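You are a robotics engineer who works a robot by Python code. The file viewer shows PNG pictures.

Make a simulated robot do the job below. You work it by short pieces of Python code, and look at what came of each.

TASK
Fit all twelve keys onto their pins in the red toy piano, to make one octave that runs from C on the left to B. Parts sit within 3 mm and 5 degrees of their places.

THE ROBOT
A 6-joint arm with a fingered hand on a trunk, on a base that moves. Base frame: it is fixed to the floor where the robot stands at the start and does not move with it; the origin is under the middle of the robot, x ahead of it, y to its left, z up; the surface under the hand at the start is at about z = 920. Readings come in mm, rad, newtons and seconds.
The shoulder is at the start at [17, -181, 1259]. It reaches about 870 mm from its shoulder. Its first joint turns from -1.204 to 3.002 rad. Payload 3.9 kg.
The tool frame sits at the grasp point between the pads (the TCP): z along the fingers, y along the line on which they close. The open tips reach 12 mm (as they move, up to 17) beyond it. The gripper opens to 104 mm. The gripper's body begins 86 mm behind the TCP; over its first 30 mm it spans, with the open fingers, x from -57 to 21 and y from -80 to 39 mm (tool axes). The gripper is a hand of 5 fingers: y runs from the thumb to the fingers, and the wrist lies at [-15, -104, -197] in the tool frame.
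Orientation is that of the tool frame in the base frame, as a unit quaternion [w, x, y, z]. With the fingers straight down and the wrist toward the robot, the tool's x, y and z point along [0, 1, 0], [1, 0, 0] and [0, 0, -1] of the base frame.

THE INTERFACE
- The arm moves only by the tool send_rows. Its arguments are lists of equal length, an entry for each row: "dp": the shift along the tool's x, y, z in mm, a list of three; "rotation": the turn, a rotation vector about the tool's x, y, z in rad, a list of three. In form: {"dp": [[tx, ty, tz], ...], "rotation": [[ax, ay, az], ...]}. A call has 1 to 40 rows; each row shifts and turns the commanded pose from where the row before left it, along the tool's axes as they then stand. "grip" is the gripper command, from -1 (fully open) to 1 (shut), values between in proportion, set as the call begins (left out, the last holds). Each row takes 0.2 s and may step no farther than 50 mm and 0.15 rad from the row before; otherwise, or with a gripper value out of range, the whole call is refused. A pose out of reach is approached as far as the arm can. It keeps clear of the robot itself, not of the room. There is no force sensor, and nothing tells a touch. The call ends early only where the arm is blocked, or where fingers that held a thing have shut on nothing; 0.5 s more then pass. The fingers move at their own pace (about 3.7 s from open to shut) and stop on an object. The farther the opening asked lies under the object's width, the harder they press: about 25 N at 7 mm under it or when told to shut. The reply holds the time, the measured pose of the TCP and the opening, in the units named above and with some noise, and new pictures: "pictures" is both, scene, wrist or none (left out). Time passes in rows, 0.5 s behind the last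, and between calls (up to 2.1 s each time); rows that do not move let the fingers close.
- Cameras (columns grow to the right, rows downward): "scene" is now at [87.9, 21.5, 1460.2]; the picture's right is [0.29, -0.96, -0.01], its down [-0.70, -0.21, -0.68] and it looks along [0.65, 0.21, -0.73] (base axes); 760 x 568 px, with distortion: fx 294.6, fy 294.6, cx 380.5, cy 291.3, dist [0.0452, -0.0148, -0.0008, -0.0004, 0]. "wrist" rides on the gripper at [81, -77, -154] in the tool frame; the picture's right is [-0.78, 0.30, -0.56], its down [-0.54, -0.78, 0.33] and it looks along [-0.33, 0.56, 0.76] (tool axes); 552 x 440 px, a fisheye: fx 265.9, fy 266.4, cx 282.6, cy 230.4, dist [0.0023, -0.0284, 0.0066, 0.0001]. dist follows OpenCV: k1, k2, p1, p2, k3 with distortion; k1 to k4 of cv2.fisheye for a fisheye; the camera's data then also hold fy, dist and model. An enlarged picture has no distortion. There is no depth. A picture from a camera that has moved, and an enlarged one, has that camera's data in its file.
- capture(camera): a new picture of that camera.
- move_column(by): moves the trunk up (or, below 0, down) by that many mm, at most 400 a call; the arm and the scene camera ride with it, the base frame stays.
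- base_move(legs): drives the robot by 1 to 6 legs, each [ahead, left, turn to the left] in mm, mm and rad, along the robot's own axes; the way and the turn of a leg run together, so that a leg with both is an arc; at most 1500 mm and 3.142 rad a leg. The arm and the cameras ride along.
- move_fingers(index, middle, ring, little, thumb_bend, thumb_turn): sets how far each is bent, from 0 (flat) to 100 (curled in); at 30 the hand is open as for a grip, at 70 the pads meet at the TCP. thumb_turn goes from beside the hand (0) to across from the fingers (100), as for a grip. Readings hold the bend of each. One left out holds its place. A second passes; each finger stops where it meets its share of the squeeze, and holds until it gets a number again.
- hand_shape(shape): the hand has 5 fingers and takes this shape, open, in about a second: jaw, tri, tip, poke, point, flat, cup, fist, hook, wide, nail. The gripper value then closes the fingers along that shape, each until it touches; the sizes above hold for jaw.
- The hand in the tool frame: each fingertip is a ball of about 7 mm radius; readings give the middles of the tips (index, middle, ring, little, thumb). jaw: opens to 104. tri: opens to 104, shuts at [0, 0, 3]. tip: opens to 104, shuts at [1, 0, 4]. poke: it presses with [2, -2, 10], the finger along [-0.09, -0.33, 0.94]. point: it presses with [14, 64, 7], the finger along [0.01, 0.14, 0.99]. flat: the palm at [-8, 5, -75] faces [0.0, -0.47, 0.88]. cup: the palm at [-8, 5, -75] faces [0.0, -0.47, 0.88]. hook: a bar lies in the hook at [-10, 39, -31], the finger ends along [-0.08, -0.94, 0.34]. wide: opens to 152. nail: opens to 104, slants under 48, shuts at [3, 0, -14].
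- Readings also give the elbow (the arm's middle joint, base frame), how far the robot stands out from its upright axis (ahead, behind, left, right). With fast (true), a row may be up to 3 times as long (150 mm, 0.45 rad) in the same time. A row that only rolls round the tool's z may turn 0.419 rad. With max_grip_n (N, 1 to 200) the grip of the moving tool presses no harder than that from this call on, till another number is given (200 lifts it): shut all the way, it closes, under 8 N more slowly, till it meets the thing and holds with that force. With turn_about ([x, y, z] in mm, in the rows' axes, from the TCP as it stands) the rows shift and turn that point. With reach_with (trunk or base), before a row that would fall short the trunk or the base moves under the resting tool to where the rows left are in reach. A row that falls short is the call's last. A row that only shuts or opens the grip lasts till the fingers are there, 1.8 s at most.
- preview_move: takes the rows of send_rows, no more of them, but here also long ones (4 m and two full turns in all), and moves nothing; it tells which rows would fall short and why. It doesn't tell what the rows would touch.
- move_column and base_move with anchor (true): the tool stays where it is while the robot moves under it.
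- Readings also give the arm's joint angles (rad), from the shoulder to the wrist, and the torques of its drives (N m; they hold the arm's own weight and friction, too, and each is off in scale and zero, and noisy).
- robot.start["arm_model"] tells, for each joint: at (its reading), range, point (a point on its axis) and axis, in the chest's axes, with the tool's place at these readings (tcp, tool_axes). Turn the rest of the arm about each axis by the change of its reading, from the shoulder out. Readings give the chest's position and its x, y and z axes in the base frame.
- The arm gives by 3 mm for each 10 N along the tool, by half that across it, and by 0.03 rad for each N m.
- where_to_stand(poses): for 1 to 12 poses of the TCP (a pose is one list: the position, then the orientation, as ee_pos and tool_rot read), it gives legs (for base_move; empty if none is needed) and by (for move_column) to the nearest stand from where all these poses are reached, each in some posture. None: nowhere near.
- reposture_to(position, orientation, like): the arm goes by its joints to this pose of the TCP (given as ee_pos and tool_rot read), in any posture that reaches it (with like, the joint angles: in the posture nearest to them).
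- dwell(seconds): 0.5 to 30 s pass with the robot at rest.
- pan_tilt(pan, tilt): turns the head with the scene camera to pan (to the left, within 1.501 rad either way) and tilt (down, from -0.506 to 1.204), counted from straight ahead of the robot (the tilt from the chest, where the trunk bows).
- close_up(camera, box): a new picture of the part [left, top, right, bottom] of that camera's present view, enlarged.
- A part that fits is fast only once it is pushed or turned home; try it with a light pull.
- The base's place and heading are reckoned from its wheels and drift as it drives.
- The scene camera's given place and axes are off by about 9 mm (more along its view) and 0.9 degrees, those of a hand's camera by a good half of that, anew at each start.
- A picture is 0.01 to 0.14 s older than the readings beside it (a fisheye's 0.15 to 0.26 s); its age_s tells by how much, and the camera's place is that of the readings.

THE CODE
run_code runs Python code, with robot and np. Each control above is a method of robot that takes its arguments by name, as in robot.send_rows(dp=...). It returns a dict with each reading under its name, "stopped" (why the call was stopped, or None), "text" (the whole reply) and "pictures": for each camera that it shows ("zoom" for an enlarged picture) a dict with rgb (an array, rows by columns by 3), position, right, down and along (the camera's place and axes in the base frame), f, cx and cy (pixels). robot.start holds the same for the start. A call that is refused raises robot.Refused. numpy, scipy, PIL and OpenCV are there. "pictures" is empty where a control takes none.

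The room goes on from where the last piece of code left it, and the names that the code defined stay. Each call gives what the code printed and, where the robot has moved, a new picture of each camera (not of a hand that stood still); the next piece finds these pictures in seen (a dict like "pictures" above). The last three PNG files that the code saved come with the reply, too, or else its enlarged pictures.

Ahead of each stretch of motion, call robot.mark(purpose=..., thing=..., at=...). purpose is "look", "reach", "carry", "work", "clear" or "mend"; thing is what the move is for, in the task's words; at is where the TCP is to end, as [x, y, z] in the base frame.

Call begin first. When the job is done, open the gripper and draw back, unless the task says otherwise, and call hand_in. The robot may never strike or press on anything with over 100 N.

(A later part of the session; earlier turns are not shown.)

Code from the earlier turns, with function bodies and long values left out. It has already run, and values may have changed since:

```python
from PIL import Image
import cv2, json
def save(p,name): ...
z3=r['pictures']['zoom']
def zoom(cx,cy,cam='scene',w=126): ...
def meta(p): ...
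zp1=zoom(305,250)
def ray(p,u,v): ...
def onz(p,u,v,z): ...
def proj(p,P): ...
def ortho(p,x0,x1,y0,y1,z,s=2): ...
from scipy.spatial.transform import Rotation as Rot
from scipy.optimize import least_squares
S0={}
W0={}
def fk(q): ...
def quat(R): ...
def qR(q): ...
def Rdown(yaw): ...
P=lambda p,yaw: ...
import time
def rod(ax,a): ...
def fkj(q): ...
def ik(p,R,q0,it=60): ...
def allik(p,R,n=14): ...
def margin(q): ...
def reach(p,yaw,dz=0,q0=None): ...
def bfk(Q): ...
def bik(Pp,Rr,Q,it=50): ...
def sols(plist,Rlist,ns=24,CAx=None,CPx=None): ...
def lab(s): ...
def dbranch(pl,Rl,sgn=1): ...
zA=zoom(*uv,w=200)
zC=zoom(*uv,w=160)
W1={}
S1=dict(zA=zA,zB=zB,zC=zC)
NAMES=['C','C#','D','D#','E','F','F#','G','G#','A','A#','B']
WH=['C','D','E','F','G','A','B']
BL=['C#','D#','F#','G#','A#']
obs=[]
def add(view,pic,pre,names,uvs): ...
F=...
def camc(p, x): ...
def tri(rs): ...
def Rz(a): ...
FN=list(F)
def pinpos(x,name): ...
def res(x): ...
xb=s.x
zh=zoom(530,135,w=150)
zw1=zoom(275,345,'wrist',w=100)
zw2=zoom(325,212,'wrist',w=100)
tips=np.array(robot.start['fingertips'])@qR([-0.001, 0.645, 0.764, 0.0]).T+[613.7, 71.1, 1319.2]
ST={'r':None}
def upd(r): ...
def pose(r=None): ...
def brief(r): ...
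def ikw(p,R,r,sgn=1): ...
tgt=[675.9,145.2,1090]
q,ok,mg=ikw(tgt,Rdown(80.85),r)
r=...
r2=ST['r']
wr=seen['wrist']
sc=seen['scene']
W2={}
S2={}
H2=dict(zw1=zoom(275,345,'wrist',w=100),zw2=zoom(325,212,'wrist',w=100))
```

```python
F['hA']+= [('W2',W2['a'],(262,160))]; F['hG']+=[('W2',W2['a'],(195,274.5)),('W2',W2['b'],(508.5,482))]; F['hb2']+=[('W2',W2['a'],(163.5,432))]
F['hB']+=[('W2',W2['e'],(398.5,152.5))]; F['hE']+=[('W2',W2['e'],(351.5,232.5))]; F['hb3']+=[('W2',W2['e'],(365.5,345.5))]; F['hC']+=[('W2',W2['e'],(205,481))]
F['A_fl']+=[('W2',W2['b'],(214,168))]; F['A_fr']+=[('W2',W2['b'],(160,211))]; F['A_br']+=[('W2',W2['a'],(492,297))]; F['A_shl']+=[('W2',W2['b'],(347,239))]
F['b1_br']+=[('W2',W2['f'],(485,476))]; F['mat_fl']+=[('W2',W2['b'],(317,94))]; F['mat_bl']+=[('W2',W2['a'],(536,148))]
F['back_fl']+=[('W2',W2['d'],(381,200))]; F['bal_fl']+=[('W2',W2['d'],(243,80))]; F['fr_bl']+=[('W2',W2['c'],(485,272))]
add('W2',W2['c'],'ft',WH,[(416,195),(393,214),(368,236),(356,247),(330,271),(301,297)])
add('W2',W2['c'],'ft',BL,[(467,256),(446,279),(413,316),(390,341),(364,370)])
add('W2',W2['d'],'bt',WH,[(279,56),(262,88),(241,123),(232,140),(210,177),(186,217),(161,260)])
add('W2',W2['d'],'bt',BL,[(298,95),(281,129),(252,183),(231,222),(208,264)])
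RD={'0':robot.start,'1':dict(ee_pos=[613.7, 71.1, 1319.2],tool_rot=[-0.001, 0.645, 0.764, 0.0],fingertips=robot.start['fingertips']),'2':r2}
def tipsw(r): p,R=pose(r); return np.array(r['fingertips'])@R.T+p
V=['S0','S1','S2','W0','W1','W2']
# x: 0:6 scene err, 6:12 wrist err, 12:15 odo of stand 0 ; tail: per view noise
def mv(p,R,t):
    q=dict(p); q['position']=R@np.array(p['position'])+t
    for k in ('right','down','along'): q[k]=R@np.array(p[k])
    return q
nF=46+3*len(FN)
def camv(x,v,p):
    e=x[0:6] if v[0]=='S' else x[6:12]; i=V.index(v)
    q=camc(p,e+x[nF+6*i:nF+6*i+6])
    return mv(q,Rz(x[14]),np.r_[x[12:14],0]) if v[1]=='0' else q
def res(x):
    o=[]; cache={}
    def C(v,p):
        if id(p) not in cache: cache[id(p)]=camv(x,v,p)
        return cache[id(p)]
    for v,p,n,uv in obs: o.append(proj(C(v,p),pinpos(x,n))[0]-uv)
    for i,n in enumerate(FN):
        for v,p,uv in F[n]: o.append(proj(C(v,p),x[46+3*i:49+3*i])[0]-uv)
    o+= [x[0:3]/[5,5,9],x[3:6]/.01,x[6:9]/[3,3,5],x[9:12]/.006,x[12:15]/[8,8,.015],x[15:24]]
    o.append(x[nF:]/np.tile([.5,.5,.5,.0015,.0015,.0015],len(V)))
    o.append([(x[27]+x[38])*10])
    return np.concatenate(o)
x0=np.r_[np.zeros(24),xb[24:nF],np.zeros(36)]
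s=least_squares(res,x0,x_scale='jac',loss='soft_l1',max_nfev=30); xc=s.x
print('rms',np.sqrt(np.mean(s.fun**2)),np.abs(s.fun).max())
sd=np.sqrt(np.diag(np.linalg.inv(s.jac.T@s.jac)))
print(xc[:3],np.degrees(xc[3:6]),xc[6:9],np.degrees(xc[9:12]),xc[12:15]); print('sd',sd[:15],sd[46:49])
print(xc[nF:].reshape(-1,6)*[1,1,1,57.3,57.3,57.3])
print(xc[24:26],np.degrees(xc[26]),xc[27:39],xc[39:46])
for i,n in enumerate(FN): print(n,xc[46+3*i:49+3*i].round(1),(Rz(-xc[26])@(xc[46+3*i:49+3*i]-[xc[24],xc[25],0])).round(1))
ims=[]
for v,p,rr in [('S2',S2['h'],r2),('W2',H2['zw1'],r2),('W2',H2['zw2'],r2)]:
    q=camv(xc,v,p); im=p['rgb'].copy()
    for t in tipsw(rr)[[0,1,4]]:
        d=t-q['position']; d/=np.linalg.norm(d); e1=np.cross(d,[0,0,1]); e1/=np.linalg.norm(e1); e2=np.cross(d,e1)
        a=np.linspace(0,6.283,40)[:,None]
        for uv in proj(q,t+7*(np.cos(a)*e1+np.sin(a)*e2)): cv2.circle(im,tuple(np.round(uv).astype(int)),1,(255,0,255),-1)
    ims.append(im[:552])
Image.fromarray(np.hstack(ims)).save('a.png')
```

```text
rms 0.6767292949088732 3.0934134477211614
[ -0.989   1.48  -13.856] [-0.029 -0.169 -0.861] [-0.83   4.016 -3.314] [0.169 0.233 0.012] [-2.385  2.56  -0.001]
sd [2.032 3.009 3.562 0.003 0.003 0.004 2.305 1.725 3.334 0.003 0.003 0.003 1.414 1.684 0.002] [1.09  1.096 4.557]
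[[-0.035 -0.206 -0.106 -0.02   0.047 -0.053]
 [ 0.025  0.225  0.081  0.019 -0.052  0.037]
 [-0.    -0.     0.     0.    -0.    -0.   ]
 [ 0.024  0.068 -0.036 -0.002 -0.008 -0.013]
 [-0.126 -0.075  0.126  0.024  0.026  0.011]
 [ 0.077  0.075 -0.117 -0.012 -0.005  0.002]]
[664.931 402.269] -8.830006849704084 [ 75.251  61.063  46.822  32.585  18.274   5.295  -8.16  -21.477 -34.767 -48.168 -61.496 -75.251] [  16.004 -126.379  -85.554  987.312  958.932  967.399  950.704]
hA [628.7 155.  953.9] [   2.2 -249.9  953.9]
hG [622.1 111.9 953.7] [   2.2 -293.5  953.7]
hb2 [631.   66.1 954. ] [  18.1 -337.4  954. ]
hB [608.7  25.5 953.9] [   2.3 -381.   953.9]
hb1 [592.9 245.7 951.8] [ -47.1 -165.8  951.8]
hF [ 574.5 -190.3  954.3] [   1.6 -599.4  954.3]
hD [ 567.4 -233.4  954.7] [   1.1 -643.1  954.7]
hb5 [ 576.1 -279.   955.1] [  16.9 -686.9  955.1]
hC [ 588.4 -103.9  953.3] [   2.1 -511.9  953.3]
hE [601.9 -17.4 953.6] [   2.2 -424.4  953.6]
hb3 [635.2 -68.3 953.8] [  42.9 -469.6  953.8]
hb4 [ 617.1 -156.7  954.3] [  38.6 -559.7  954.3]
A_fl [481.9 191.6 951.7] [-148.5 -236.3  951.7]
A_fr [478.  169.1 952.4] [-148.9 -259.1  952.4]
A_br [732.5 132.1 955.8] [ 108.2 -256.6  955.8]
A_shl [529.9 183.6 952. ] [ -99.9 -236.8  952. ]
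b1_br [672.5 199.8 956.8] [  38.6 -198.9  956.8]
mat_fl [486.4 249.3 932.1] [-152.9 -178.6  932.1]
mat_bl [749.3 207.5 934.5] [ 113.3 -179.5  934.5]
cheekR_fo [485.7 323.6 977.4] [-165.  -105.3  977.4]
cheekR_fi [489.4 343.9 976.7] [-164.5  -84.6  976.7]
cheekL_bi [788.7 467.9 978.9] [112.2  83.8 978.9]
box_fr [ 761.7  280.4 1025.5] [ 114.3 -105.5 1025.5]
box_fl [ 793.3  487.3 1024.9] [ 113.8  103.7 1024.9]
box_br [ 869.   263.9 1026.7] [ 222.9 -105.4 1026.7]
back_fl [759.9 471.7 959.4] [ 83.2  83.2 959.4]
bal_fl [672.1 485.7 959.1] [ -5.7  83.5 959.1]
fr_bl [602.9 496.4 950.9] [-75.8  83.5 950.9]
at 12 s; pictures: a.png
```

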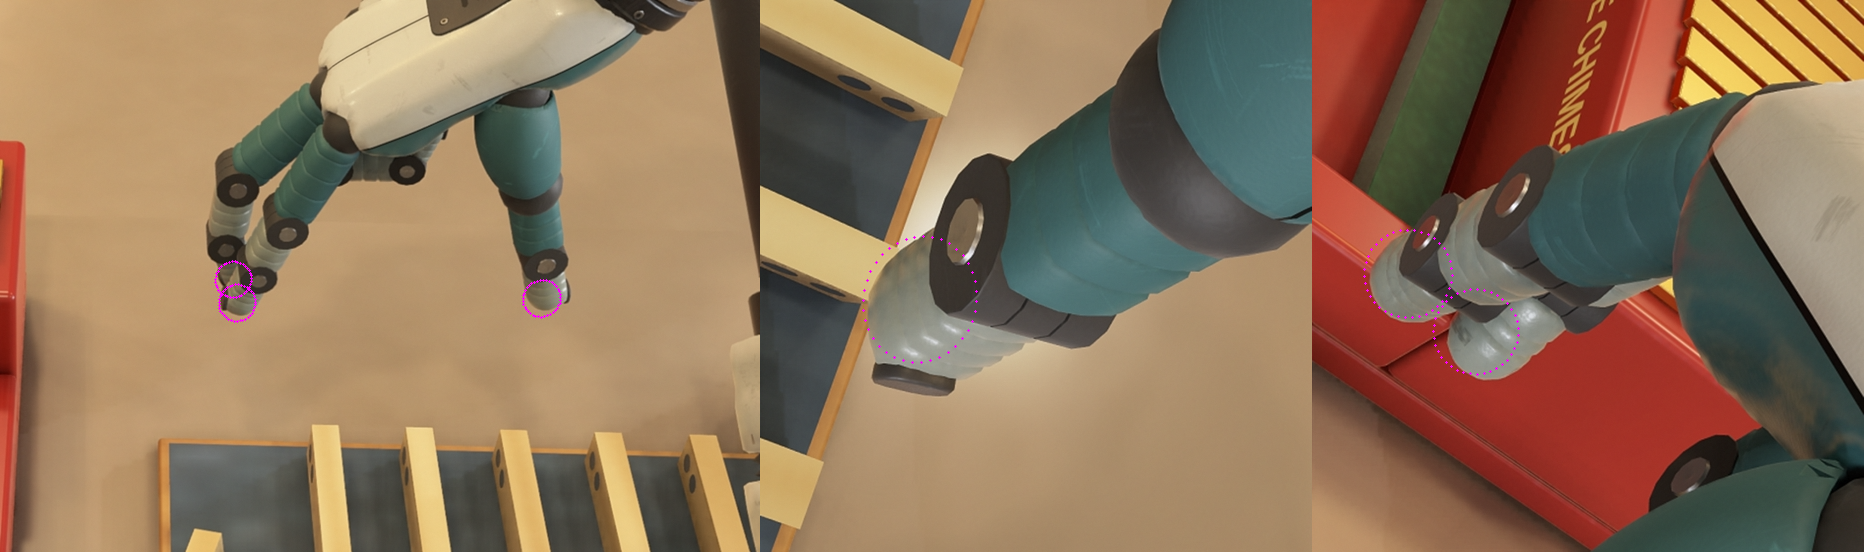

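```python
src=r'''
from scipy.ndimage import map_coordinates, gaussian_filter
POSEK=['x','y','z','yaw','pit','rol']
def Rypr(y,p,r):
    cy,sy,cp,sp,cr,sr=np.cos(y),np.sin(y),np.cos(p),np.sin(p),np.cos(r),np.sin(r)
    return np.array([[cy*cp,cy*sp*sr-sy*cr,cy*sp*cr+sy*sr],[sy*cp,sy*sp*sr+cy*cr,sy*sp*cr-cy*sr],[-sp,cp*sr,cp*cr]])
def ypr(R): return np.array([np.arctan2(R[1,0],R[0,0]),-np.arcsin(R[2,0]),np.arctan2(R[2,1],R[2,2])])
def opose(M,o): return np.array([M[o+'.x'],M[o+'.y'],M[o+'.z']]),Rypr(M[o+'.yaw'],M[o+'.pit'],M[o+'.rol'])
def setpose(M,o,T,R):
    for k,v in zip(POSEK,np.r_[T,ypr(R)]): M[o+'.'+k]=float(v)
X_,Y_,Z_,O_=(1,0,0),(0,1,0),(0,0,1),(0,0,0)
def neg(v): return tuple(-a for a in v)
def model(M,o):
    E=[]; Bx=[]
    def e(a,b,br=O_,r=0,w=1): E.append((*a,*b,*br,r,w))
    if o=='P':
        for n in NAMES:
            b=M['b'+n]; k='#' in n
            a=M['abk'] if k else 0
            for s in (1,-1): e((a,b,1),(a,b,M['zbt']-4),r=s*M['rp'],w=.7)
            a=M['afk'] if k else M['afw']
            for s in (1,-1): e((a,b,M['zf']+1),(a,b,M['zft']-4),r=s*M['rp'],w=.7)
        bi=M['bi']; bo=M['bo']; rr=M['rr']; zc=M['zc']; zb=M['zbox']; zl=M['zfl']
        for a0,a1,z,br in ((M['ab0'],M['ab1'],0,1),(M['af0'],M['af1'],M['zf'],0),(M['ar0'],M['ar1'],M['zr'],0)):
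            if br: e((a0,-bi,z),(a0,bi,z),X_,w=.6)
            e((a1,-bi,z),(a1,bi,z),neg(X_) if br else O_)
            e((a0,-bi,zl),(a0,bi,zl),w=.5)
            e((a0,M['bi2'],z),(a1,M['bi2'],z),w=.7)
            Bx.append(((a0,-bi,zl),(a1,bi,z)))
        a0,a1,a2=M['ac0'],M['ac1'],M['ac2']
        for s in (1,-1):
            for q in (1,-1):
                e((a0+4,s*(bi+rr),zc-rr),(a1-4,s*(bi+rr),zc-rr),r=q*rr,w=.5); e((a0+4,s*(bo-rr),zc-rr),(a1-4,s*(bo-rr),zc-rr),r=q*rr,w=.7)
                e((a1+4,s*(bo-rr),zb-rr),(a2-4,s*(bo-rr),zb-rr),r=q*rr,w=.7)
                e((a0+rr,s*(bo-rr),zl+2),(a0+rr,s*(bo-rr),zc-3),r=q*rr,w=.7); e((a1+rr,s*(bo-rr),zc+2),(a1+rr,s*(bo-rr),zb-3),r=q*rr,w=.7)
                e((a0+rr,s*(bi+3),zc-rr),(a0+rr,s*(bo-3),zc-rr),r=q*rr,w=.7)
            Bx.append(((a0,min(s*bi,s*bo),zl),(a1,max(s*bi,s*bo),zc)))
        for q in (1,-1):
            e((a2-rr,-bo+4,zb-rr),(a2-rr,bo-4,zb-rr),r=q*rr,w=.7)
            e((a0+rr,-bo+4,M['z0']+rr),(a0+rr,bo-4,M['z0']+rr),r=q*rr,w=.4)
            e((a0+4,-bo+rr,M['z0']+rr),(a2-4,-bo+rr,M['z0']+rr),r=q*rr,w=.4)
            e((M['as0']+rr,-bi+3,M['zs']-rr),(M['as0']+rr,bi-3,M['zs']-rr),r=q*rr,w=.5)
        Bx+= [((a1,-bo,zl),(a2,bo,zb)),((a0,-bo,M['z0']),(a2,bo,zl+1)),((M['as0'],-bi-1,zl),(M['as0']+10,bi+1,M['zs']))]
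        Bx=[(np.array(l)+.62,np.array(h)-.62) for l,h in Bx]
    elif o=='mat':
        L,Wd=M['matL'],M['matW']
        e((0,0,0),(L,0,0),Y_,w=.6); e((0,-Wd,0),(L,-Wd,0),neg(Y_),w=.6); e((0,0,0),(0,-Wd,0),neg(X_),w=.6); e((L,0,0),(L,-Wd,0),X_,w=.6)
    else:
        blk=o[0]=='b'; w=(M['wk'] if blk else M['w'])/2; H=M['H']; hx,hy=M['hx'],M['hy']
        Lb=M['Lbk'] if blk else M['Lb']; t=0 if blk else M['tw']
        for s in (1,-1):
            e((-hx,s*hy,0),(hx,s*hy,0),(0,s,0),w=1.5); e((s*hx,-hy,0),(s*hx,hy,0),(s,0,0),w=1.5)
        e((Lb,-w,0),(Lb,w,0),neg(X_)); e((Lb,-w,-H),(Lb,w,-H),w=.4)
        if not blk:
            Lf,Ls,Lw=M['Lf'],M['Ls'],M['Lw']; yc=M['yc'+o]; h=M['Wh']/2
            e((-Lw,-w,t),(-Lw,w,t)); e((-Lf,yc-h,t),(-Lf,yc+h,t),X_); e((-Lf,yc-h,-H),(-Lf,yc+h,-H),w=.4)
            for s in (1,-1):
                i=(0,-s,0); y=yc+s*h
                e((-Lw,s*w,0),(Lb,s*w,0),i); e((-Ls,s*w,t),(-Lw,s*w,t),i); e((-Lf,y,t),(-Ls,y,t),i)
                e((-Ls,s*w,-H),(Lb,s*w,-H),w=.4); e((-Lf,y,-H),(-Ls,y,-H),w=.4); e((Lb,s*w,0),(Lb,s*w,-H),w=.4); e((-Lf,y,0),(-Lf,y,-H),w=.4)
                if not((o in 'CF' and s>0) or (o in 'EB' and s<0)): e((-Ls,s*w,t),(-Ls,y,t),neg(X_))
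            Bx=[((-Ls-1,-w,-H),(Lb,w,0)),((-Lf,yc-h,-H),(-Ls,yc+h,min(t,0)))]
        else:
            Lf,Lt,Hb,wt,wb,Lt2=M['Lfk'],M['Lt'],M['Hb'],M['wt']/2,M['wb']/2,M['Lt2']
            e((-Lf,-w,-H),(-Lf,w,-H),w=.4); e((-M['Lt3'],-wb,0),(-M['Lt3'],wb,0),neg(X_),w=.6)
            e((-Lt,-wt,Hb),(-Lt,wt,Hb),X_,r=.001,w=.8); e((-Lt,-wt,Hb),(-Lt,wt,Hb),X_,r=-.001,w=.8); e((-Lt,-wb,0),(-Lt,wb,0),X_,w=.8)
            e((-Lt2,-wt,Hb),(-Lt2,wt,Hb),X_,w=.3)
            for s in (1,-1):
                i=(0,-s,0)
                e((-Lt,s*w,0),(Lb,s*w,0),i); e((-Lf,s*w,-H),(Lb,s*w,-H),w=.5); e((Lb,s*w,0),(Lb,s*w,-H),w=.4); e((-Lf,s*w,0),(-Lf,s*w,-H),w=.4)
                e((-M['Lt3'],s*wb,0),(-Lt,s*wb,0),(0,s,-1),w=.7); e((-Lt2,s*wt,Hb),(-Lt,s*wt,Hb),w=.4)
            Bx=[((-Lf,-w,-H),(Lb,w,0)),((-Lt2,-wt-.15,-1),(-Lt,wt+.15,Hb))]
        Bx=[(np.array(l)+.2,np.array(h)-.2) for l,h in Bx]
    return np.array(E,float),Bx
def hitbox(C,X,T,R,lo,hi,tmax=1-1e-6):
    c=R.T@(C-T); d=(X-C)@R; d[np.abs(d)<1e-9]=1e-9
    t1=(lo-c)/d; t2=(hi-c)/d; tn=np.minimum(t1,t2).max(1); tf=np.maximum(t1,t2).min(1)
    return (tn<tf)&(tn<tmax)&(tf>0)
def hitballs(C,X,balls):
    if balls is None or not len(balls): return np.zeros(len(X),bool)
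    d=X-C; L=np.linalg.norm(d,axis=1); d=d/L[:,None]; c=balls[:,:3]-C
    t=np.clip(d@c.T,0,L[:,None]); d2=(c*c).sum(1)[None]-2*t*(d@c.T)+t*t
    keep=np.linalg.norm(c,axis=1)>balls[:,3]+5
    return (d2<balls[:,3]**2)[:,keep].any(1)
def handballs(r,arm=True):
    p,R=pose(r); t=np.array(r['fingertips']); o=[]
    def seg(a,b,r0,r1,n=8):
        for s in np.linspace(0,1,n): o.append([*(np.array(a)*(1-s)+np.array(b)*s),r0*(1-s)+r1*s])
    for i,k in ((0,(12,22,-84)),(1,(-9,24,-86))):
        mid=(t[i]+k)/2+[0,16,4]; seg(t[i],mid,8.5,12); seg(mid,k,12,13)
    mid=np.array([0,-45,-55.]); seg(t[4],(t[4]+mid)/2+[0,-5,0],10,14); seg((t[4]+mid)/2+[0,-5,0],mid,14,16); seg(mid,(0,-35,-105),16,22)
    for x in (0,-20,-42): seg((x,15,-88),(x*.6-6,-60,-145),25,28)
    o=np.array(o); o[:,:3]=o[:,:3]@R.T+p; o=list(o)
    if arm:
        w=R@[-15,-104,-197]+p; seg(R@[-15,-60,-145]+p,w,42,62); seg(w,r['elbow'],62,70,10); seg(r['elbow'],np.array(r['chest axes']).T@[40,-200,0]+r['chest position'],70,70,10); seg(R@[81,-77,-154]+p,R@[30,-80,-165]+p,35,35,3)
    return np.array(o)
CK=['tx','ty','tz','rx','ry','rz']
def vcam(M,v,p):
    c=v[0]; x=np.array([M[c+'.'+k]+M.get(v+'.'+k,0) for k in CK])
    if '_R' not in p:
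        U,_,Vt=np.linalg.svd(np.stack([p['right'],p['down'],p['along']],1)); p['_R']=U@Vt
    R=p['_R']; C=np.array(p['position'])+R@x[:3]; R=R@cv2.Rodrigues(x[3:])[0]
    st=STAND[v]; Ro=Rypr(M.get(st+'.yaw',0),0,0); C=Ro@(C-OC)+OC+[M.get(st+'.x',0),M.get(st+'.y',0),0]; R=Ro@R
    return dict(position=C,right=R[:,0],down=R[:,1],along=R[:,2],f=p['f']*(1+M[c+'.f']),cx=p['cx'],cy=p['cy'])
OC=np.array([650.,200,0])
def samples(M,objs,v,p,step=7,occ=None,balls=None):
    q=vcam(M,v,p); C=q['position']; h,w=p['rgb'].shape[:2]; out={}
    mods={o:(model(M,o),opose(M,o)) for o in set(objs)|set(occ or [])}
    for o in objs:
        (E,Bx),(T,R)=mods[o]; A=E[:,:3]@R.T+T; B=E[:,3:6]@R.T+T
        L=np.linalg.norm(B-A,axis=1); dep=np.maximum(((A+B)/2-C)@q['along'],60)
        n=np.clip((L*q['f']/dep/step),2,60).astype(int)
        idx=np.repeat(np.arange(len(E)),n); t=np.concatenate([(np.arange(k)+1)/(k+1) for k in n])
        X=A[idx]+t[:,None]*(B-A)[idx]; dirn=((B-A)/L[:,None])[idx]
        pe=np.cross(dirn,X-C); pe/=np.linalg.norm(pe,axis=1)[:,None]
        X=X+E[idx,9:10]*pe
        ok=(X-C)@q['along']>30
        uv=proj(q,X); ok&=(uv[:,0]>6)&(uv[:,0]<w-7)&(uv[:,1]>6)&(uv[:,1]<h-7)
        if not ok.any(): continue
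        idx,t,X,dirn,pe,uv=[a[ok] for a in (idx,t,X,dirn,pe,uv)]
        ok=~hitballs(C,X,balls)
        for o2,((_,Bx2),(T2,R2)) in mods.items():
            for lo,hi in Bx2:
                g=0 if o2==o else .5
                ok&=~hitbox(C,X,T2,R2,lo-[g,g,0],hi+[g,g,0])
        # rounded edges count only as outlines
        rd=E[idx,9]!=0
        if rd.any():
            dv=X-C; Ln=np.linalg.norm(dv,axis=1)[:,None]
            for lo,hi in Bx: ok&=~(rd&hitbox(C,X+dv/Ln*(3 if o!='P' else 5),T,R,lo,hi))
        tg=proj(q,X+dirn*.5)-uv; sc_=np.linalg.norm(tg,axis=1); tg/=sc_[:,None]+1e-9; nr=np.stack([-tg[:,1],tg[:,0]],1)
        ppm=np.abs(((proj(q,X+pe*.5)-uv)*nr).sum(1))*2
        ok&=sc_*2>.25*ppm
        pol=np.sign(np.round(((proj(q,X+E[idx,6:9]@R.T*.5)-uv)*nr).sum(1),3))
        out[o]={k:a[ok] for k,a in dict(idx=idx,t=t,pe=pe,uv=uv,nr=nr,tg=tg,pol=pol,w=E[idx,10],ppm=ppm).items()}
    return out
def search(p,s,rmm,thr=2.0):
    if '_f' not in p: p['_f']=cv2.GaussianBlur(p['rgb'].astype(np.float32),(0,0),.8)
    n=len(s['uv'])
    if n==0: s['tar']=s['uv']; s['g']=np.zeros(0); return s
    rp=np.clip(rmm*s['ppm'],2,40); Rm=int(np.ceil(rp.max()))+2; d=np.arange(-Rm,Rm+.01,.5)
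    pr=0
    for k in (-2,-1,0,1,2):
        P_=(s['uv'][:,None]+d[None,:,None]*s['nr'][:,None]+k*s['tg'][:,None]).astype(np.float32)
        pr=pr+cv2.remap(p['_f'],P_[...,0],P_[...,1],cv2.INTER_LINEAR,borderMode=cv2.BORDER_REPLICATE)/5
    g=pr[:,2:]-pr[:,:-2]; d=d[1:-1]; m=np.linalg.norm(g,axis=2)/1.732
    pk=np.zeros(m.shape,bool); pk[:,1:-1]=(m[:,1:-1]>=m[:,:-2])&(m[:,1:-1]>m[:,2:])
    pk&=(np.abs(d)[None]<=rp[:,None])&(m>thr)&(g.sum(2)*s['pol'][:,None]>=0)
    sc_=np.where(pk,m**.7*np.exp(-.5*(d[None]/(.7*rp[:,None]))**2),0); j=sc_.argmax(1); ok=sc_.max(1)>0; j=np.clip(j,1,len(d)-2); i=np.arange(n)
    a,b,c=m[i,j-1],m[i,j],m[i,j+1]; off=d[j]+.25*(a-c)/np.minimum(a-2*b+c,-1e-6)
    s['tar']=s['uv']+off[:,None]*s['nr']; s['g']=b; s['sg']=np.sign(g[i,j].sum(1))
    return {k:a[ok] for k,a in s.items()}
def resid(M,meas):
    mods={}; o_=[]
    for v,p,S in meas:
        q=vcam(M,v,p)
        for o,s in S.items():
            if o not in mods:
                E=model(M,o)[0]; T,R=opose(M,o); mods[o]=(E[:,:3]@R.T+T,E[:,3:6]@R.T+T,E[:,9:10])
            A,B,r=mods[o]; i=s['idx']; X=A[i]+s['t'][:,None]*(B[i]-A[i])+r[i]*s['pe']
            o_.append(((proj(q,X)-s['tar'])*s['nr']).sum(1)-M['bloom']*s['sg'])
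    return np.concatenate(o_)
def fit(M,pics,objs,pri,sched,occ=None,extra=None,step=7,verbose=False,sig=1.5):
    """pri: name -> (mean or None, sd); pics: (view,pic)"""
    names=list(pri); mu=np.array([M.get(n,0) if pri[n][0] is None else pri[n][0] for n in names]); sd=np.array([pri[n][1] for n in names])
    for n in names: M.setdefault(n,0.)
    for rmm in sched:
        meas=[]
        for v,p in pics:
            S={o:search(p,s,rmm[o] if isinstance(rmm,dict) and o in rmm else (rmm['*'] if isinstance(rmm,dict) else rmm)) for o,s in samples(M,objs,v,p,step,occ,BALLS.get(v)).items() if len(s['uv'])}
            meas.append((v,p,{o:s for o,s in S.items() if len(s['uv'])}))
        cat=lambda f:np.concatenate([f(o,s) for _,_,S in meas for o,s in S.items()])
        w0=cat(lambda o,s:s['w']*np.minimum(1,s['g']/8))/sig
        cs=cat(lambda o,s:np.maximum(.6,.25*s['ppm']*(rmm.get(o,rmm['*']) if isinstance(rmm,dict) else rmm)))
        fun=lambda:(np.r_[resid(M,meas),extra(M)] if extra else resid(M,meas))
        r0=fun(); J=np.zeros((len(r0),len(names))); ne=len(w0)
        for k,n in enumerate(names):
            h=1e-5 if sd[k]<.2 else 1e-3; M[n]+=h; J[:,k]=(fun()-r0)/h*sd[k]; M[n]-=h
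        x=(np.array([M[n] for n in names])-mu)/sd; dx=np.zeros(len(x))
        for it in range(12):
            r=r0+J@dx; c=cs*(3 if it<2 else 1.7 if it<4 else 1); W=np.r_[w0**2/(1+(r[:ne]/c)**2),np.ones(len(r)-ne)]
            Hs=(J.T*W)@J+np.eye(len(x)); dx=-np.linalg.solve(Hs,J.T@(W*r0)+x)
        for k,n in enumerate(names): M[n]+=dx[k]*sd[k]
        r=(r0+J@dx)
        if verbose: print(rmm,ne,'med |r| %.2f'%np.median(np.abs(r[:ne])),'inl %.2f'%np.mean(np.abs(r[:ne])<1),'extra',np.round(np.abs(r[ne:]).max(),1) if extra else '')
    st={}; k=0
    for v,p,S in meas:
        for o,s in S.items():
            st.setdefault((v,o),[]).extend(r[k:k+len(s['uv'])]); k+=len(s['uv'])
    return dict(sd=dict(zip(names,np.sqrt(np.diag(np.linalg.inv(Hs)))*sd)),meas=meas,st={k:(len(a),round(float(np.mean(np.abs(a)<1)),2)) for k,a in st.items()},extra=r[ne:])
def overlay(M,objs,v,p,occ=None,k=1,step=6,col=(0,255,255)):
    im=cv2.resize(p['rgb'],None,fx=k,fy=k,interpolation=cv2.INTER_CUBIC) if k!=1 else p['rgb'].copy()
    for o,s in samples(M,objs,v,p,step,occ,BALLS.get(v)).items():
        for uv in s['uv']: cv2.circle(im,tuple(np.round(((uv+.5)*k-.5)*8).astype(int)),7,col if o in('P','mat') else (255,0,255),-1,cv2.LINE_AA,3)
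    return im
def sheet(ims,name,cols=None):
    h=max(i.shape[0] for i in ims); ims=[np.pad(i,((0,h-i.shape[0]),(0,0),(0,0))) for i in ims]
    Image.fromarray(np.hstack(ims)).save(name)
'''
open('lib1.py','w').write(src); exec(src)
M={}
for c,e in (('S',xc[:6]),('W',xc[6:12])):
    for k,v in zip(CK,e): M[c+'.'+k]=v
    M[c+'.f']=0.
for i,v in enumerate(V):
    for k,a in zip(CK,xc[nF+6*i:nF+6*i+6]): M[v+'.'+k]=a
STAND={v:('o0' if v[1]=='0' else 'o1') for v in V}
t_=Rz(xc[14])@OC+np.r_[xc[12:14],0]-OC; M.update({'o0.x':t_[0],'o0.y':t_[1],'o0.yaw':xc[14]})
for n,b in zip(NAMES,xc[27:39]): M['b'+n]=b
M.update(abk=16,afk=-85.5,afw=-126.4,zbt=28.4,zft=8.5,zf=-8.2,rp=2.,bi=84,bi2=83.5,bo=105.5,rr=2.,zc=19,zbox=66.5,zfl=-16,ab0=-5.8,ab1=22,af0=-142,af1=-75.8,ar0=83.2,ar1=105,zr=0,ac0=-165.5,ac1=113,ac2=223.5,z0=-29,as0=-164,zs=3,bloom=0.,
 matL=266,matW=538,w=12.3,wk=12.3,H=17,hx=2.6,hy=2.4,Lb=106,Lbk=90,tw=0.01,Lf=151,Ls=102,Lw=9,Wh=22.7,ycC=-5.2,ycD=0,ycE=5.2,ycF=-5.2,ycG=-1.7,ycA=1.7,ycB=5.2,Lfk=116,Lt=25,Hb=10,wt=9,wb=11.5,Lt2=111,Lt3=116)
setpose(M,'P',[xc[24],xc[25],958.9],Rz(xc[26]))
FP={n:xc[46+3*i:49+3*i] for i,n in enumerate(FN)}
setpose(M,'mat',FP['mat_fl']+[0,0,1],Rz(np.radians(-9.05)))
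KEYS=WH+['b1','b2','b3','b4','b5']
for o in KEYS: setpose(M,o,FP['h'+o],Rypr(np.radians({'b3':171,'b4':178.5,'b1':-26}.get(o,-9.05)),np.radians({'b1':-3}.get(o,-.5)),0))
r1=dict(robot.start); r1.update(RD['1'])
BALLS={'W0':handballs(robot.start,False),'W1':handballs(r1,False),'W2':handballs(r2,False),'S2':handballs(r2)}
ALL=['P','mat']+KEYS
sheet([overlay(M,ALL,'S1',zA),overlay(M,ALL,'S1',zC)],'a.png')
sheet([overlay(M,ALL,'W2',W2[k]) for k in 'bcf'],'b.png')
sheet([overlay(M,ALL,'S0',zp1),overlay(M,ALL,'S0',z3)],'c.png')
```

```text
at 12 s; pictures: a.png, b.png, c.png
```

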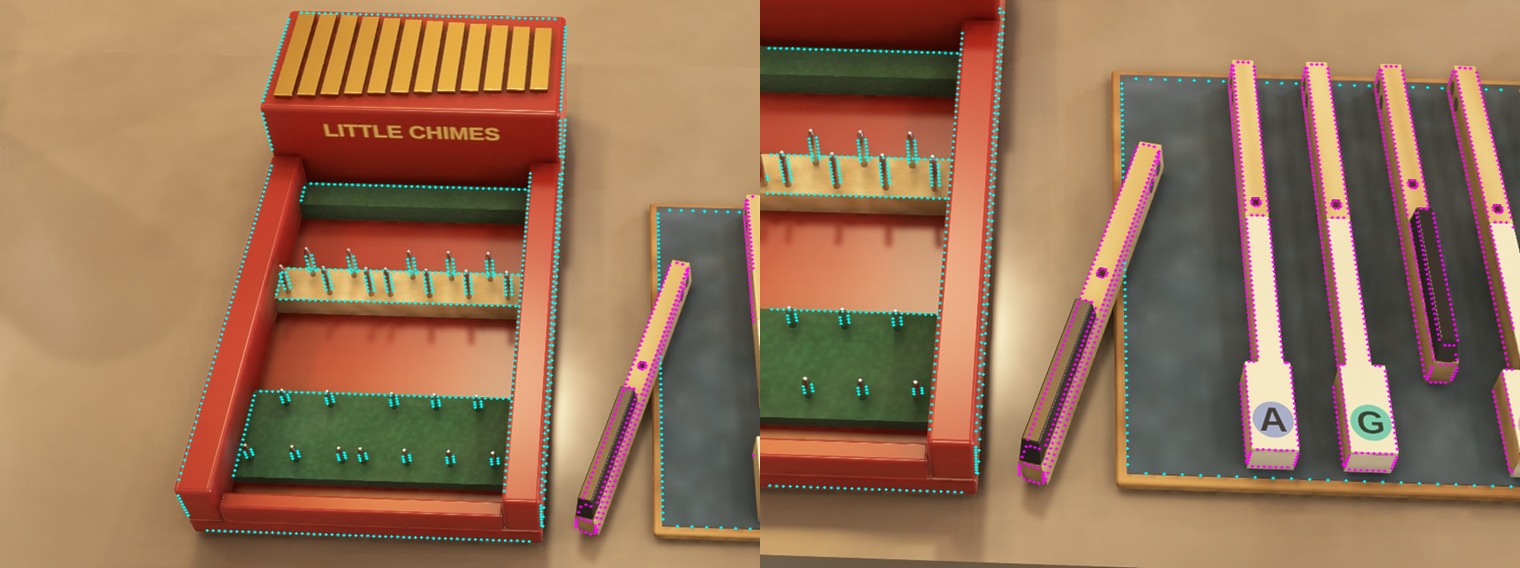

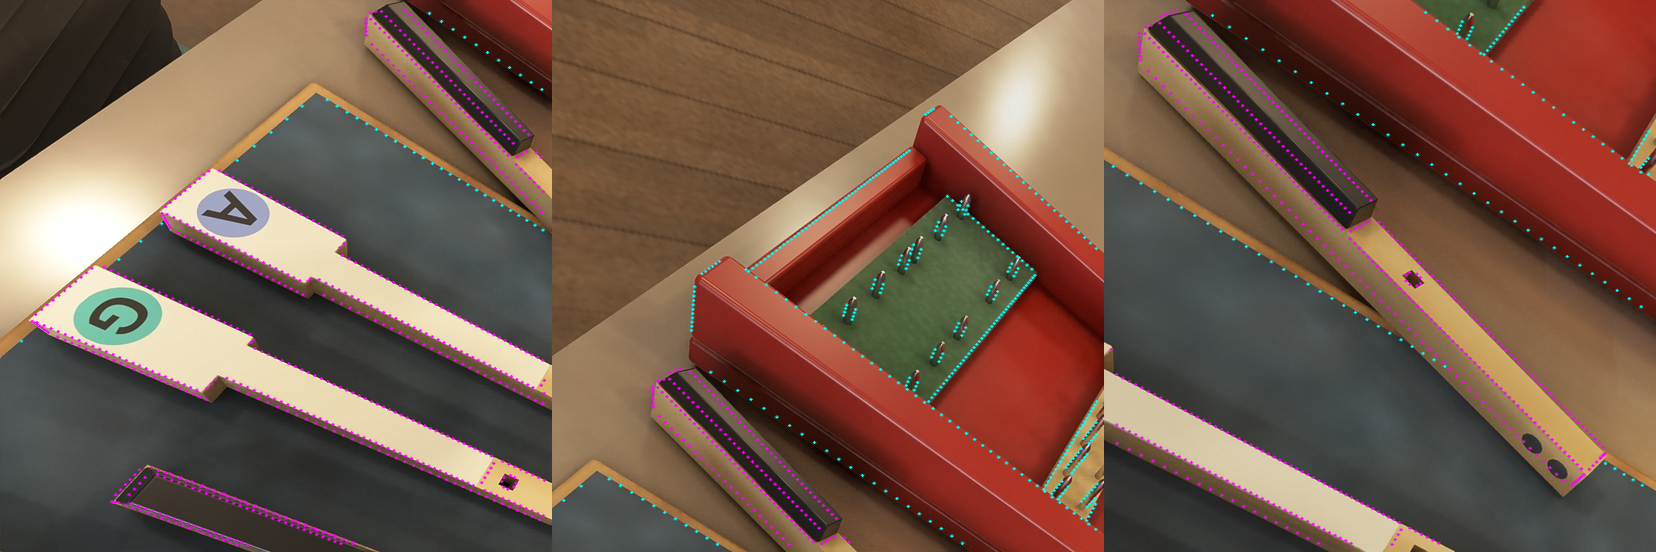

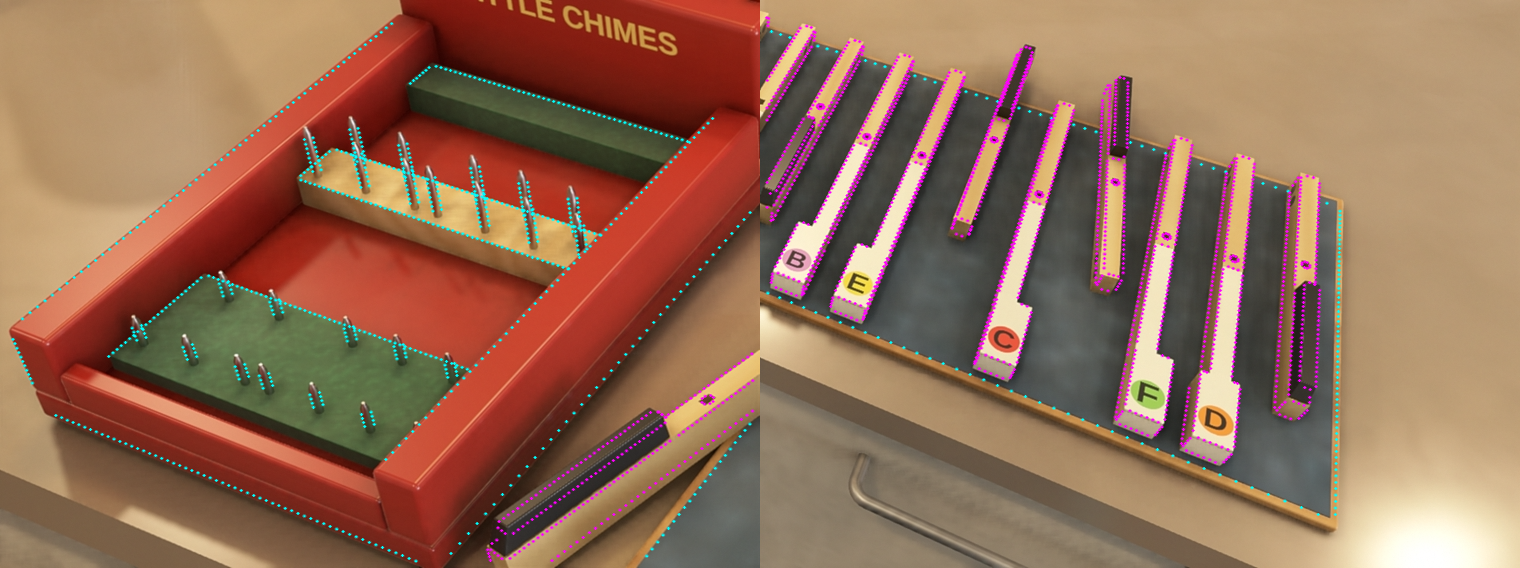

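```python
M.update(H=19.5,Hb=12.5,Lw=8,z0=-31); M['b4.yaw']=np.radians(177); M['b1.yaw']=np.radians(-26.2)
PICS=[('S0',S0[k]) for k in ('zp1','zp2','zp3','k1','k2','k3','k4','k5','k6')]+[('S1',S1[k]) for k in ('zB','zC','k1','k2','k3','pb')]+[('S2',S2[k]) for k in 'pk']+[('W0',W0[k]) for k in 'abcd']+[('W1',W1[k]) for k in ('p','p2','k','k2','k0')]+[('W2',W2[k]) for k in 'abcdef']
TIES=[('W2',H2['zw2'],r2,0,(98,279),6),('W2',H2['zw2'],r2,1,(177,337),6),('W2',H2['zw1'],r2,4,(170,305),10),('S2',S2['h'],r2,0,(237,300),2.5),('S2',S2['h'],r2,4,(544,294),3),('S1',zh,r1,0,(205,322),3),('S1',zh,r1,4,(433,488),4)]
flat=[k for k in KEYS if k!='b1']
def extra(M):
    o=[(proj(vcam(M,v,p),tipsw(r)[i])[0]-uv)/sg for v,p,r,i,uv,sg in TIES]
    z=np.array([M[k+'.z'] for k in flat]); o.append((z-z.mean())/.1)
    o.append([(M['bC']+M['bB'])*10,(z.mean()-M['H']-M['mat.z'])/.2])
    return np.concatenate(o)
def campri():
    pri={}
    for k,a,b in zip(CK+['f'],[5,5,9,.01,.01,.01,.005],[3,3,5,.006,.006,.006,.005]): pri['S.'+k]=(0,a); pri['W.'+k]=(0,b)
    return pri
def viewpri(v,t=.5,a=.0015): return {v+'.'+k:(0,s) for k,s in zip(CK,[t]*3+[a]*3)}
def objpri(o,t=5,a=.05,flat=False,z=None):
    d={o+'.'+k:(None,s) for k,s in zip(POSEK,[t,t,z or t,a,a,a])}
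    if flat: d[o+'.pit']=(0,.0003); d[o+'.rol']=(0,.0003)
    return d
pri=campri()
for v in V: pri.update(viewpri(v))
pri.update({'o0.x':(0,8),'o0.y':(0,8),'o0.yaw':(0,.015)})
for o in ALL: pri.update(objpri(o,flat=o!='b1'))
DIMS=[k for k in M if '.' not in k and k not in('af0','ar0','zfl')]
for k in DIMS: pri[k]=(None,1.)
pri['rr']=(2,.3); pri['bloom']=(0,.3)
t0=time.time()
ft=fit(M,PICS,ALL,pri,[2.5,2,1.5,1,1,.7],extra=extra,step=10,verbose=True); print(time.time()-t0)
def show(M,ft,ks): print('  '.join('%s=%.2f(%.2f)'%(k,M[k]*(57.3 if k.split('.')[-1] in('rx','ry','rz','yaw','pit','rol') else 100 if k.endswith('.f') else 1),ft['sd'].get(k,0)*(57.3 if k.split('.')[-1] in('rx','ry','rz','yaw','pit','rol') else 100 if k.endswith('.f') else 1)) for k in ks))
show(M,ft,list(campri())); show(M,ft,DIMS)
for v in V: show(M,ft,viewpri(v))
for o in ALL: show(M,ft,objpri(o))
print(ft['extra'].round(1))
```

```text
2.5 25370 med |r| 0.13 inl 0.91 extra 2.3
2 24487 med |r| 0.12 inl 0.94 extra 1.9
1.5 25150 med |r| 0.12 inl 0.95 extra 1.9
1 24780 med |r| 0.12 inl 0.96 extra 1.7
1 25241 med |r| 0.12 inl 0.96 extra 1.7
0.7 24780 med |r| 0.12 inl 0.96 extra 1.7
17.855913400650024
S.tx=1.57(1.06)  W.tx=-2.10(0.51)  S.ty=-2.27(0.67)  W.ty=3.81(0.49)  S.tz=-12.48(1.12)  W.tz=-2.35(0.66)  S.rx=-0.42(0.06)  W.rx=0.14(0.09)  S.ry=-0.41(0.09)  W.ry=0.22(0.07)  S.rz=-0.72(0.10)  W.rz=-0.01(0.10)  S.f=-0.01(0.12)  W.f=-0.11(0.08)
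bC=75.09(0.16)  bC#=61.05(0.22)  bD=46.65(0.20)  bD#=32.59(0.20)  bE=18.26(0.18)  bF=5.17(0.17)  bF#=-8.07(0.18)  bG=-21.55(0.17)  bG#=-34.82(0.18)  bA=-48.25(0.16)  bA#=-61.55(0.18)  bB=-75.07(0.15)  abk=15.87(0.13)  afk=-85.32(0.17)  afw=-125.99(0.21)  zbt=28.40(1.00)  zft=8.50(1.00)  zf=-8.72(0.19)  rp=1.94(0.04)  bi=83.82(0.14)  bi2=83.94(0.19)  bo=105.84(0.13)  rr=2.07(0.26)  zc=19.96(0.30)  zbox=65.72(0.41)  ab0=-5.78(0.14)  ab1=21.78(0.13)  af1=-74.86(0.14)  ar1=105.14(0.24)  zr=0.12(0.23)  ac0=-165.26(0.25)  ac1=113.55(0.33)  ac2=224.67(0.55)  z0=-30.84(0.32)  as0=-165.12(0.36)  zs=3.48(0.75)  bloom=0.13(0.04)  matL=268.09(0.32)  matW=535.76(0.56)  w=12.37(0.04)  wk=12.38(0.04)  H=19.80(0.07)  hx=3.10(0.03)  hy=2.31(0.03)  Lb=107.13(0.16)  Lbk=91.26(0.13)  tw=-0.31(0.06)  Lf=150.74(0.17)  Ls=102.16(0.13)  Lw=8.00(1.00)  Wh=22.46(0.05)  ycC=-5.05(0.07)  ycD=-0.04(0.08)  ycE=5.06(0.07)  ycF=-5.07(0.07)  ycG=-1.75(0.07)  ycA=1.70(0.07)  ycB=5.07(0.07)  Lfk=115.09(0.23)  Lt=25.94(0.12)  Hb=11.50(0.13)  wt=8.90(0.12)  wb=11.36(0.09)  Lt2=111.00(1.00)  Lt3=114.81(0.21)
S0.tx=0.03(0.46)  S0.ty=-0.38(0.43)  S0.tz=-0.18(0.41)  S0.rx=0.00(0.05)  S0.ry=0.02(0.06)  S0.rz=-0.01(0.06)
S1.tx=-0.04(0.39)  S1.ty=0.30(0.39)  S1.tz=-0.01(0.34)  S1.rx=0.00(0.05)  S1.ry=-0.02(0.05)  S1.rz=-0.00(0.05)
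S2.tx=0.03(0.40)  S2.ty=0.06(0.43)  S2.tz=0.15(0.34)  S2.rx=-0.01(0.05)  S2.ry=-0.02(0.05)  S2.rz=-0.01(0.05)
W0.tx=-0.11(0.44)  W0.ty=0.17(0.46)  W0.tz=-0.01(0.41)  W0.rx=0.00(0.06)  W0.ry=-0.00(0.06)  W0.rz=-0.05(0.06)
W1.tx=-0.23(0.40)  W1.ty=-0.02(0.41)  W1.tz=0.24(0.38)  W1.rx=-0.05(0.06)  W1.ry=0.02(0.06)  W1.rz=0.03(0.05)
W2.tx=0.28(0.41)  W2.ty=-0.04(0.43)  W2.tz=-0.26(0.38)  W2.rx=0.06(0.06)  W2.ry=-0.00(0.06)  W2.rz=0.02(0.06)
P.x=663.86(0.70)  P.y=402.85(0.47)  P.z=958.08(0.60)  P.yaw=-8.89(0.12)  P.pit=0.00(0.02)  P.rol=0.00(0.02)
mat.x=484.82(0.50)  mat.y=250.33(0.45)  mat.z=932.23(0.60)  mat.yaw=-8.87(0.12)  mat.pit=-0.00(0.02)  mat.rol=0.01(0.01)
C.x=587.49(0.67)  C.y=-103.10(0.41)  C.z=952.38(0.59)  C.yaw=-8.88(0.13)  C.pit=-0.00(0.02)  C.rol=0.00(0.02)
D.x=567.26(0.90)  D.y=-232.47(0.51)  D.z=952.36(0.59)  D.yaw=-8.88(0.13)  D.pit=0.00(0.02)  D.rol=0.00(0.02)
E.x=600.94(0.54)  E.y=-16.84(0.37)  E.z=952.38(0.59)  E.yaw=-8.88(0.13)  E.pit=-0.00(0.02)  E.rol=-0.00(0.02)
F.x=574.01(0.82)  F.y=-189.33(0.47)  F.z=952.38(0.59)  F.yaw=-8.88(0.13)  F.pit=0.00(0.02)  F.rol=-0.00(0.02)
G.x=621.15(0.43)  G.y=112.52(0.34)  G.z=952.36(0.59)  G.yaw=-8.88(0.12)  G.pit=0.00(0.02)  G.rol=0.00(0.02)
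A.x=627.87(0.43)  A.y=155.65(0.34)  A.z=952.37(0.59)  A.yaw=-8.85(0.12)  A.pit=0.00(0.02)  A.rol=0.00(0.02)
B.x=607.69(0.49)  B.y=26.28(0.35)  B.z=952.35(0.59)  B.yaw=-8.87(0.12)  B.pit=0.00(0.02)  B.rol=0.00(0.02)
b1.x=592.10(0.48)  b1.y=246.31(0.36)  b1.z=950.61(0.59)  b1.yaw=-26.39(0.13)  b1.pit=-2.77(0.10)  b1.rol=-8.65(0.24)
b2.x=630.14(0.46)  b2.y=66.93(0.35)  b2.z=952.35(0.59)  b2.yaw=-8.86(0.12)  b2.pit=0.00(0.02)  b2.rol=0.00(0.02)
b3.x=634.18(0.62)  b3.y=-67.70(0.40)  b3.z=952.38(0.59)  b3.yaw=170.31(0.13)  b3.pit=-0.00(0.02)  b3.rol=0.00(0.02)
b4.x=616.59(0.76)  b4.y=-155.86(0.45)  b4.z=952.39(0.59)  b4.yaw=177.23(0.13)  b4.pit=-0.00(0.02)  b4.rol=0.00(0.02)
b5.x=576.23(0.99)  b5.y=-278.11(0.54)  b5.z=952.32(0.59)  b5.yaw=-8.83(0.13)  b5.pit=0.00(0.02)  b5.rol=0.00(0.02)
[ 0.8 -0.4 -1.1 -0.5 -0.2 -0.1  0.5 -0.8  0.1 -0.4  0.1  0.4 -1.   1.4  0.2 -0.1  0.2  0.1 -0.1  0.  -0.1 -0.2  0.2  0.2 -0.5  0.2  1.7]
at 12 s; pictures: none, as the robot has not moved
```

```python
src=r'''
from scipy.spatial.transform import Slerp
def plan(wps,v=40,w=.12,blend=25,ramp=2,start=None):
    p0,R0=start or ST['cmd']; Ps=[np.array(p0,float)]+[np.array(a,float) for a,_ in wps]; Rs=[R0]
    for _,b in wps: Rs.append(Rs[-1] if b is None else b)
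    Ps=np.c_[np.array(Ps),np.arange(len(Ps))]; pts=[Ps[0]]
    for i in range(1,len(Ps)-1):
        la,lb=np.linalg.norm((Ps[i]-Ps[i-1])[:3]),np.linalg.norm((Ps[i+1]-Ps[i])[:3]); bl=blend[i-1] if np.ndim(blend) else blend
        a=Ps[i]+(Ps[i-1]-Ps[i])*min(.5,bl/max(la,1e-6)); b=Ps[i]+(Ps[i+1]-Ps[i])*min(.5,bl/max(lb,1e-6))
        for t in np.linspace(0,1,9): pts.append((1-t)**2*a+2*t*(1-t)*Ps[i]+t*t*b)
    pts=np.array(pts+[Ps[-1]]); sl=Slerp(np.arange(len(Rs)),Rot.from_matrix(np.array(Rs))); rr=sl(np.clip(pts[:,3],0,len(Rs)-1))
    ds=np.maximum(np.linalg.norm(np.diff(pts[:,:3],axis=0),axis=1)/v,(rr[:-1].inv()*rr[1:]).magnitude()/w)+1e-9; S=np.r_[0,np.cumsum(ds)]
    n=1
    while True:
        sp=np.minimum(1,np.minimum(np.arange(1,n+1),np.arange(n,0,-1))/(ramp+1))
        if sp.sum()>=S[-1]: break
        n+=1
    s=np.cumsum(sp)/sp.sum()*S[-1]; Q=np.stack([np.interp(s,S,pts[:,k]) for k in range(4)],1); Rq=sl(np.clip(Q[:,3],0,len(Rs)-1)).as_matrix()
    dp=[];ro=[];p,R=Ps[0,:3],R0
    for a,b in zip(Q[:,:3],Rq):
        dp.append((R.T@(a-p)).tolist()); ro.append(Rot.from_matrix(R.T@b).as_rotvec().tolist()); p,R=a,b
    return dp,ro,(p,R)
def go(wps,v=40,w=.12,blend=25,ramp=2,hold=0,check=True,**kw):
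    dp,ro,end=plan(wps,v,w,blend,ramp); dp+=[[0,0,0]]*hold; ro+=[[0,0,0]]*hold
    r=upd(robot.send_rows(dp=dp,rotation=ro,**kw)); ST['cmd']=end
    p,R=pose(r); print('rows',len(dp),'t',r['time'],'stop',r['stopped'],'pos',p,'err',(p-end[0]).round(1),np.degrees(Rot.from_matrix(R@end[1].T).as_rotvec()).round(2),'w',r['grip_width'],'trunk',r['trunk travel left (down, up)'][1])
    if r['stopped']: ST['cmd']=(p,R); raise RuntimeError(r['text'])
    return r
def gval(wd): return 1-wd/52
'''
open('lib2.py','w').write(src); exec(src)
ST['cmd']=(np.array(tgt,float),Rdown(80.85))
RK=np.array([[-1,0,0],[0,1,0],[0,0,-1.]])  # tool axes in the key frame
T,R=opose(M,'A'); gp=T+R@[38,0,0]; print(gp)
dp,ro,_=plan([(gp+[0,0,32],R@RK)]); pv=robot.preview_move(dp=dp,rotation=ro); print(pv)
r=go([(gp+[0,0,32],R@RK)],v=10,grip=gval(26)); print(r['fingertips'],r['bend'])
```

```text
[665.417 149.799 952.366]
{'stopped': None, 'text': 'every row is in reach\nfingertips at the last pose, as now bent (base frame): [[666.0, 208.0, 981.0], [683.0, 207.0, 980.0], [689.0, 139.0, 1039.0], [701.0, 136.0, 1045.0], [656.0, 90.0, 982.0]]', 'every row is in reach': '', 'fingertips at the last pose, as now bent (base frame)': [[666.0, 208.0, 981.0], [683.0, 207.0, 980.0], [689.0, 139.0, 1039.0], [701.0, 136.0, 1045.0], [656.0, 90.0, 982.0]], 'pictures': {}}
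rows 13 t 15.3 stop None pos [665.4 150.  983.8] err [-0.   0.2 -0.6] [ 0.01  0.11 -0.1 ] w 26.9 trunk 9.0
[[9.3, 20.0, 4.6], [-9.7, 20.4, 3.4], [-25.1, -7.5, -54.7], [-36.6, -7.4, -61.4], [-0.5, -21.1, 2.6]] [60.0, 60.0, 95.0, 96.0, 59.0, 100.0]
at 15 s; pictures: scene, wrist
```

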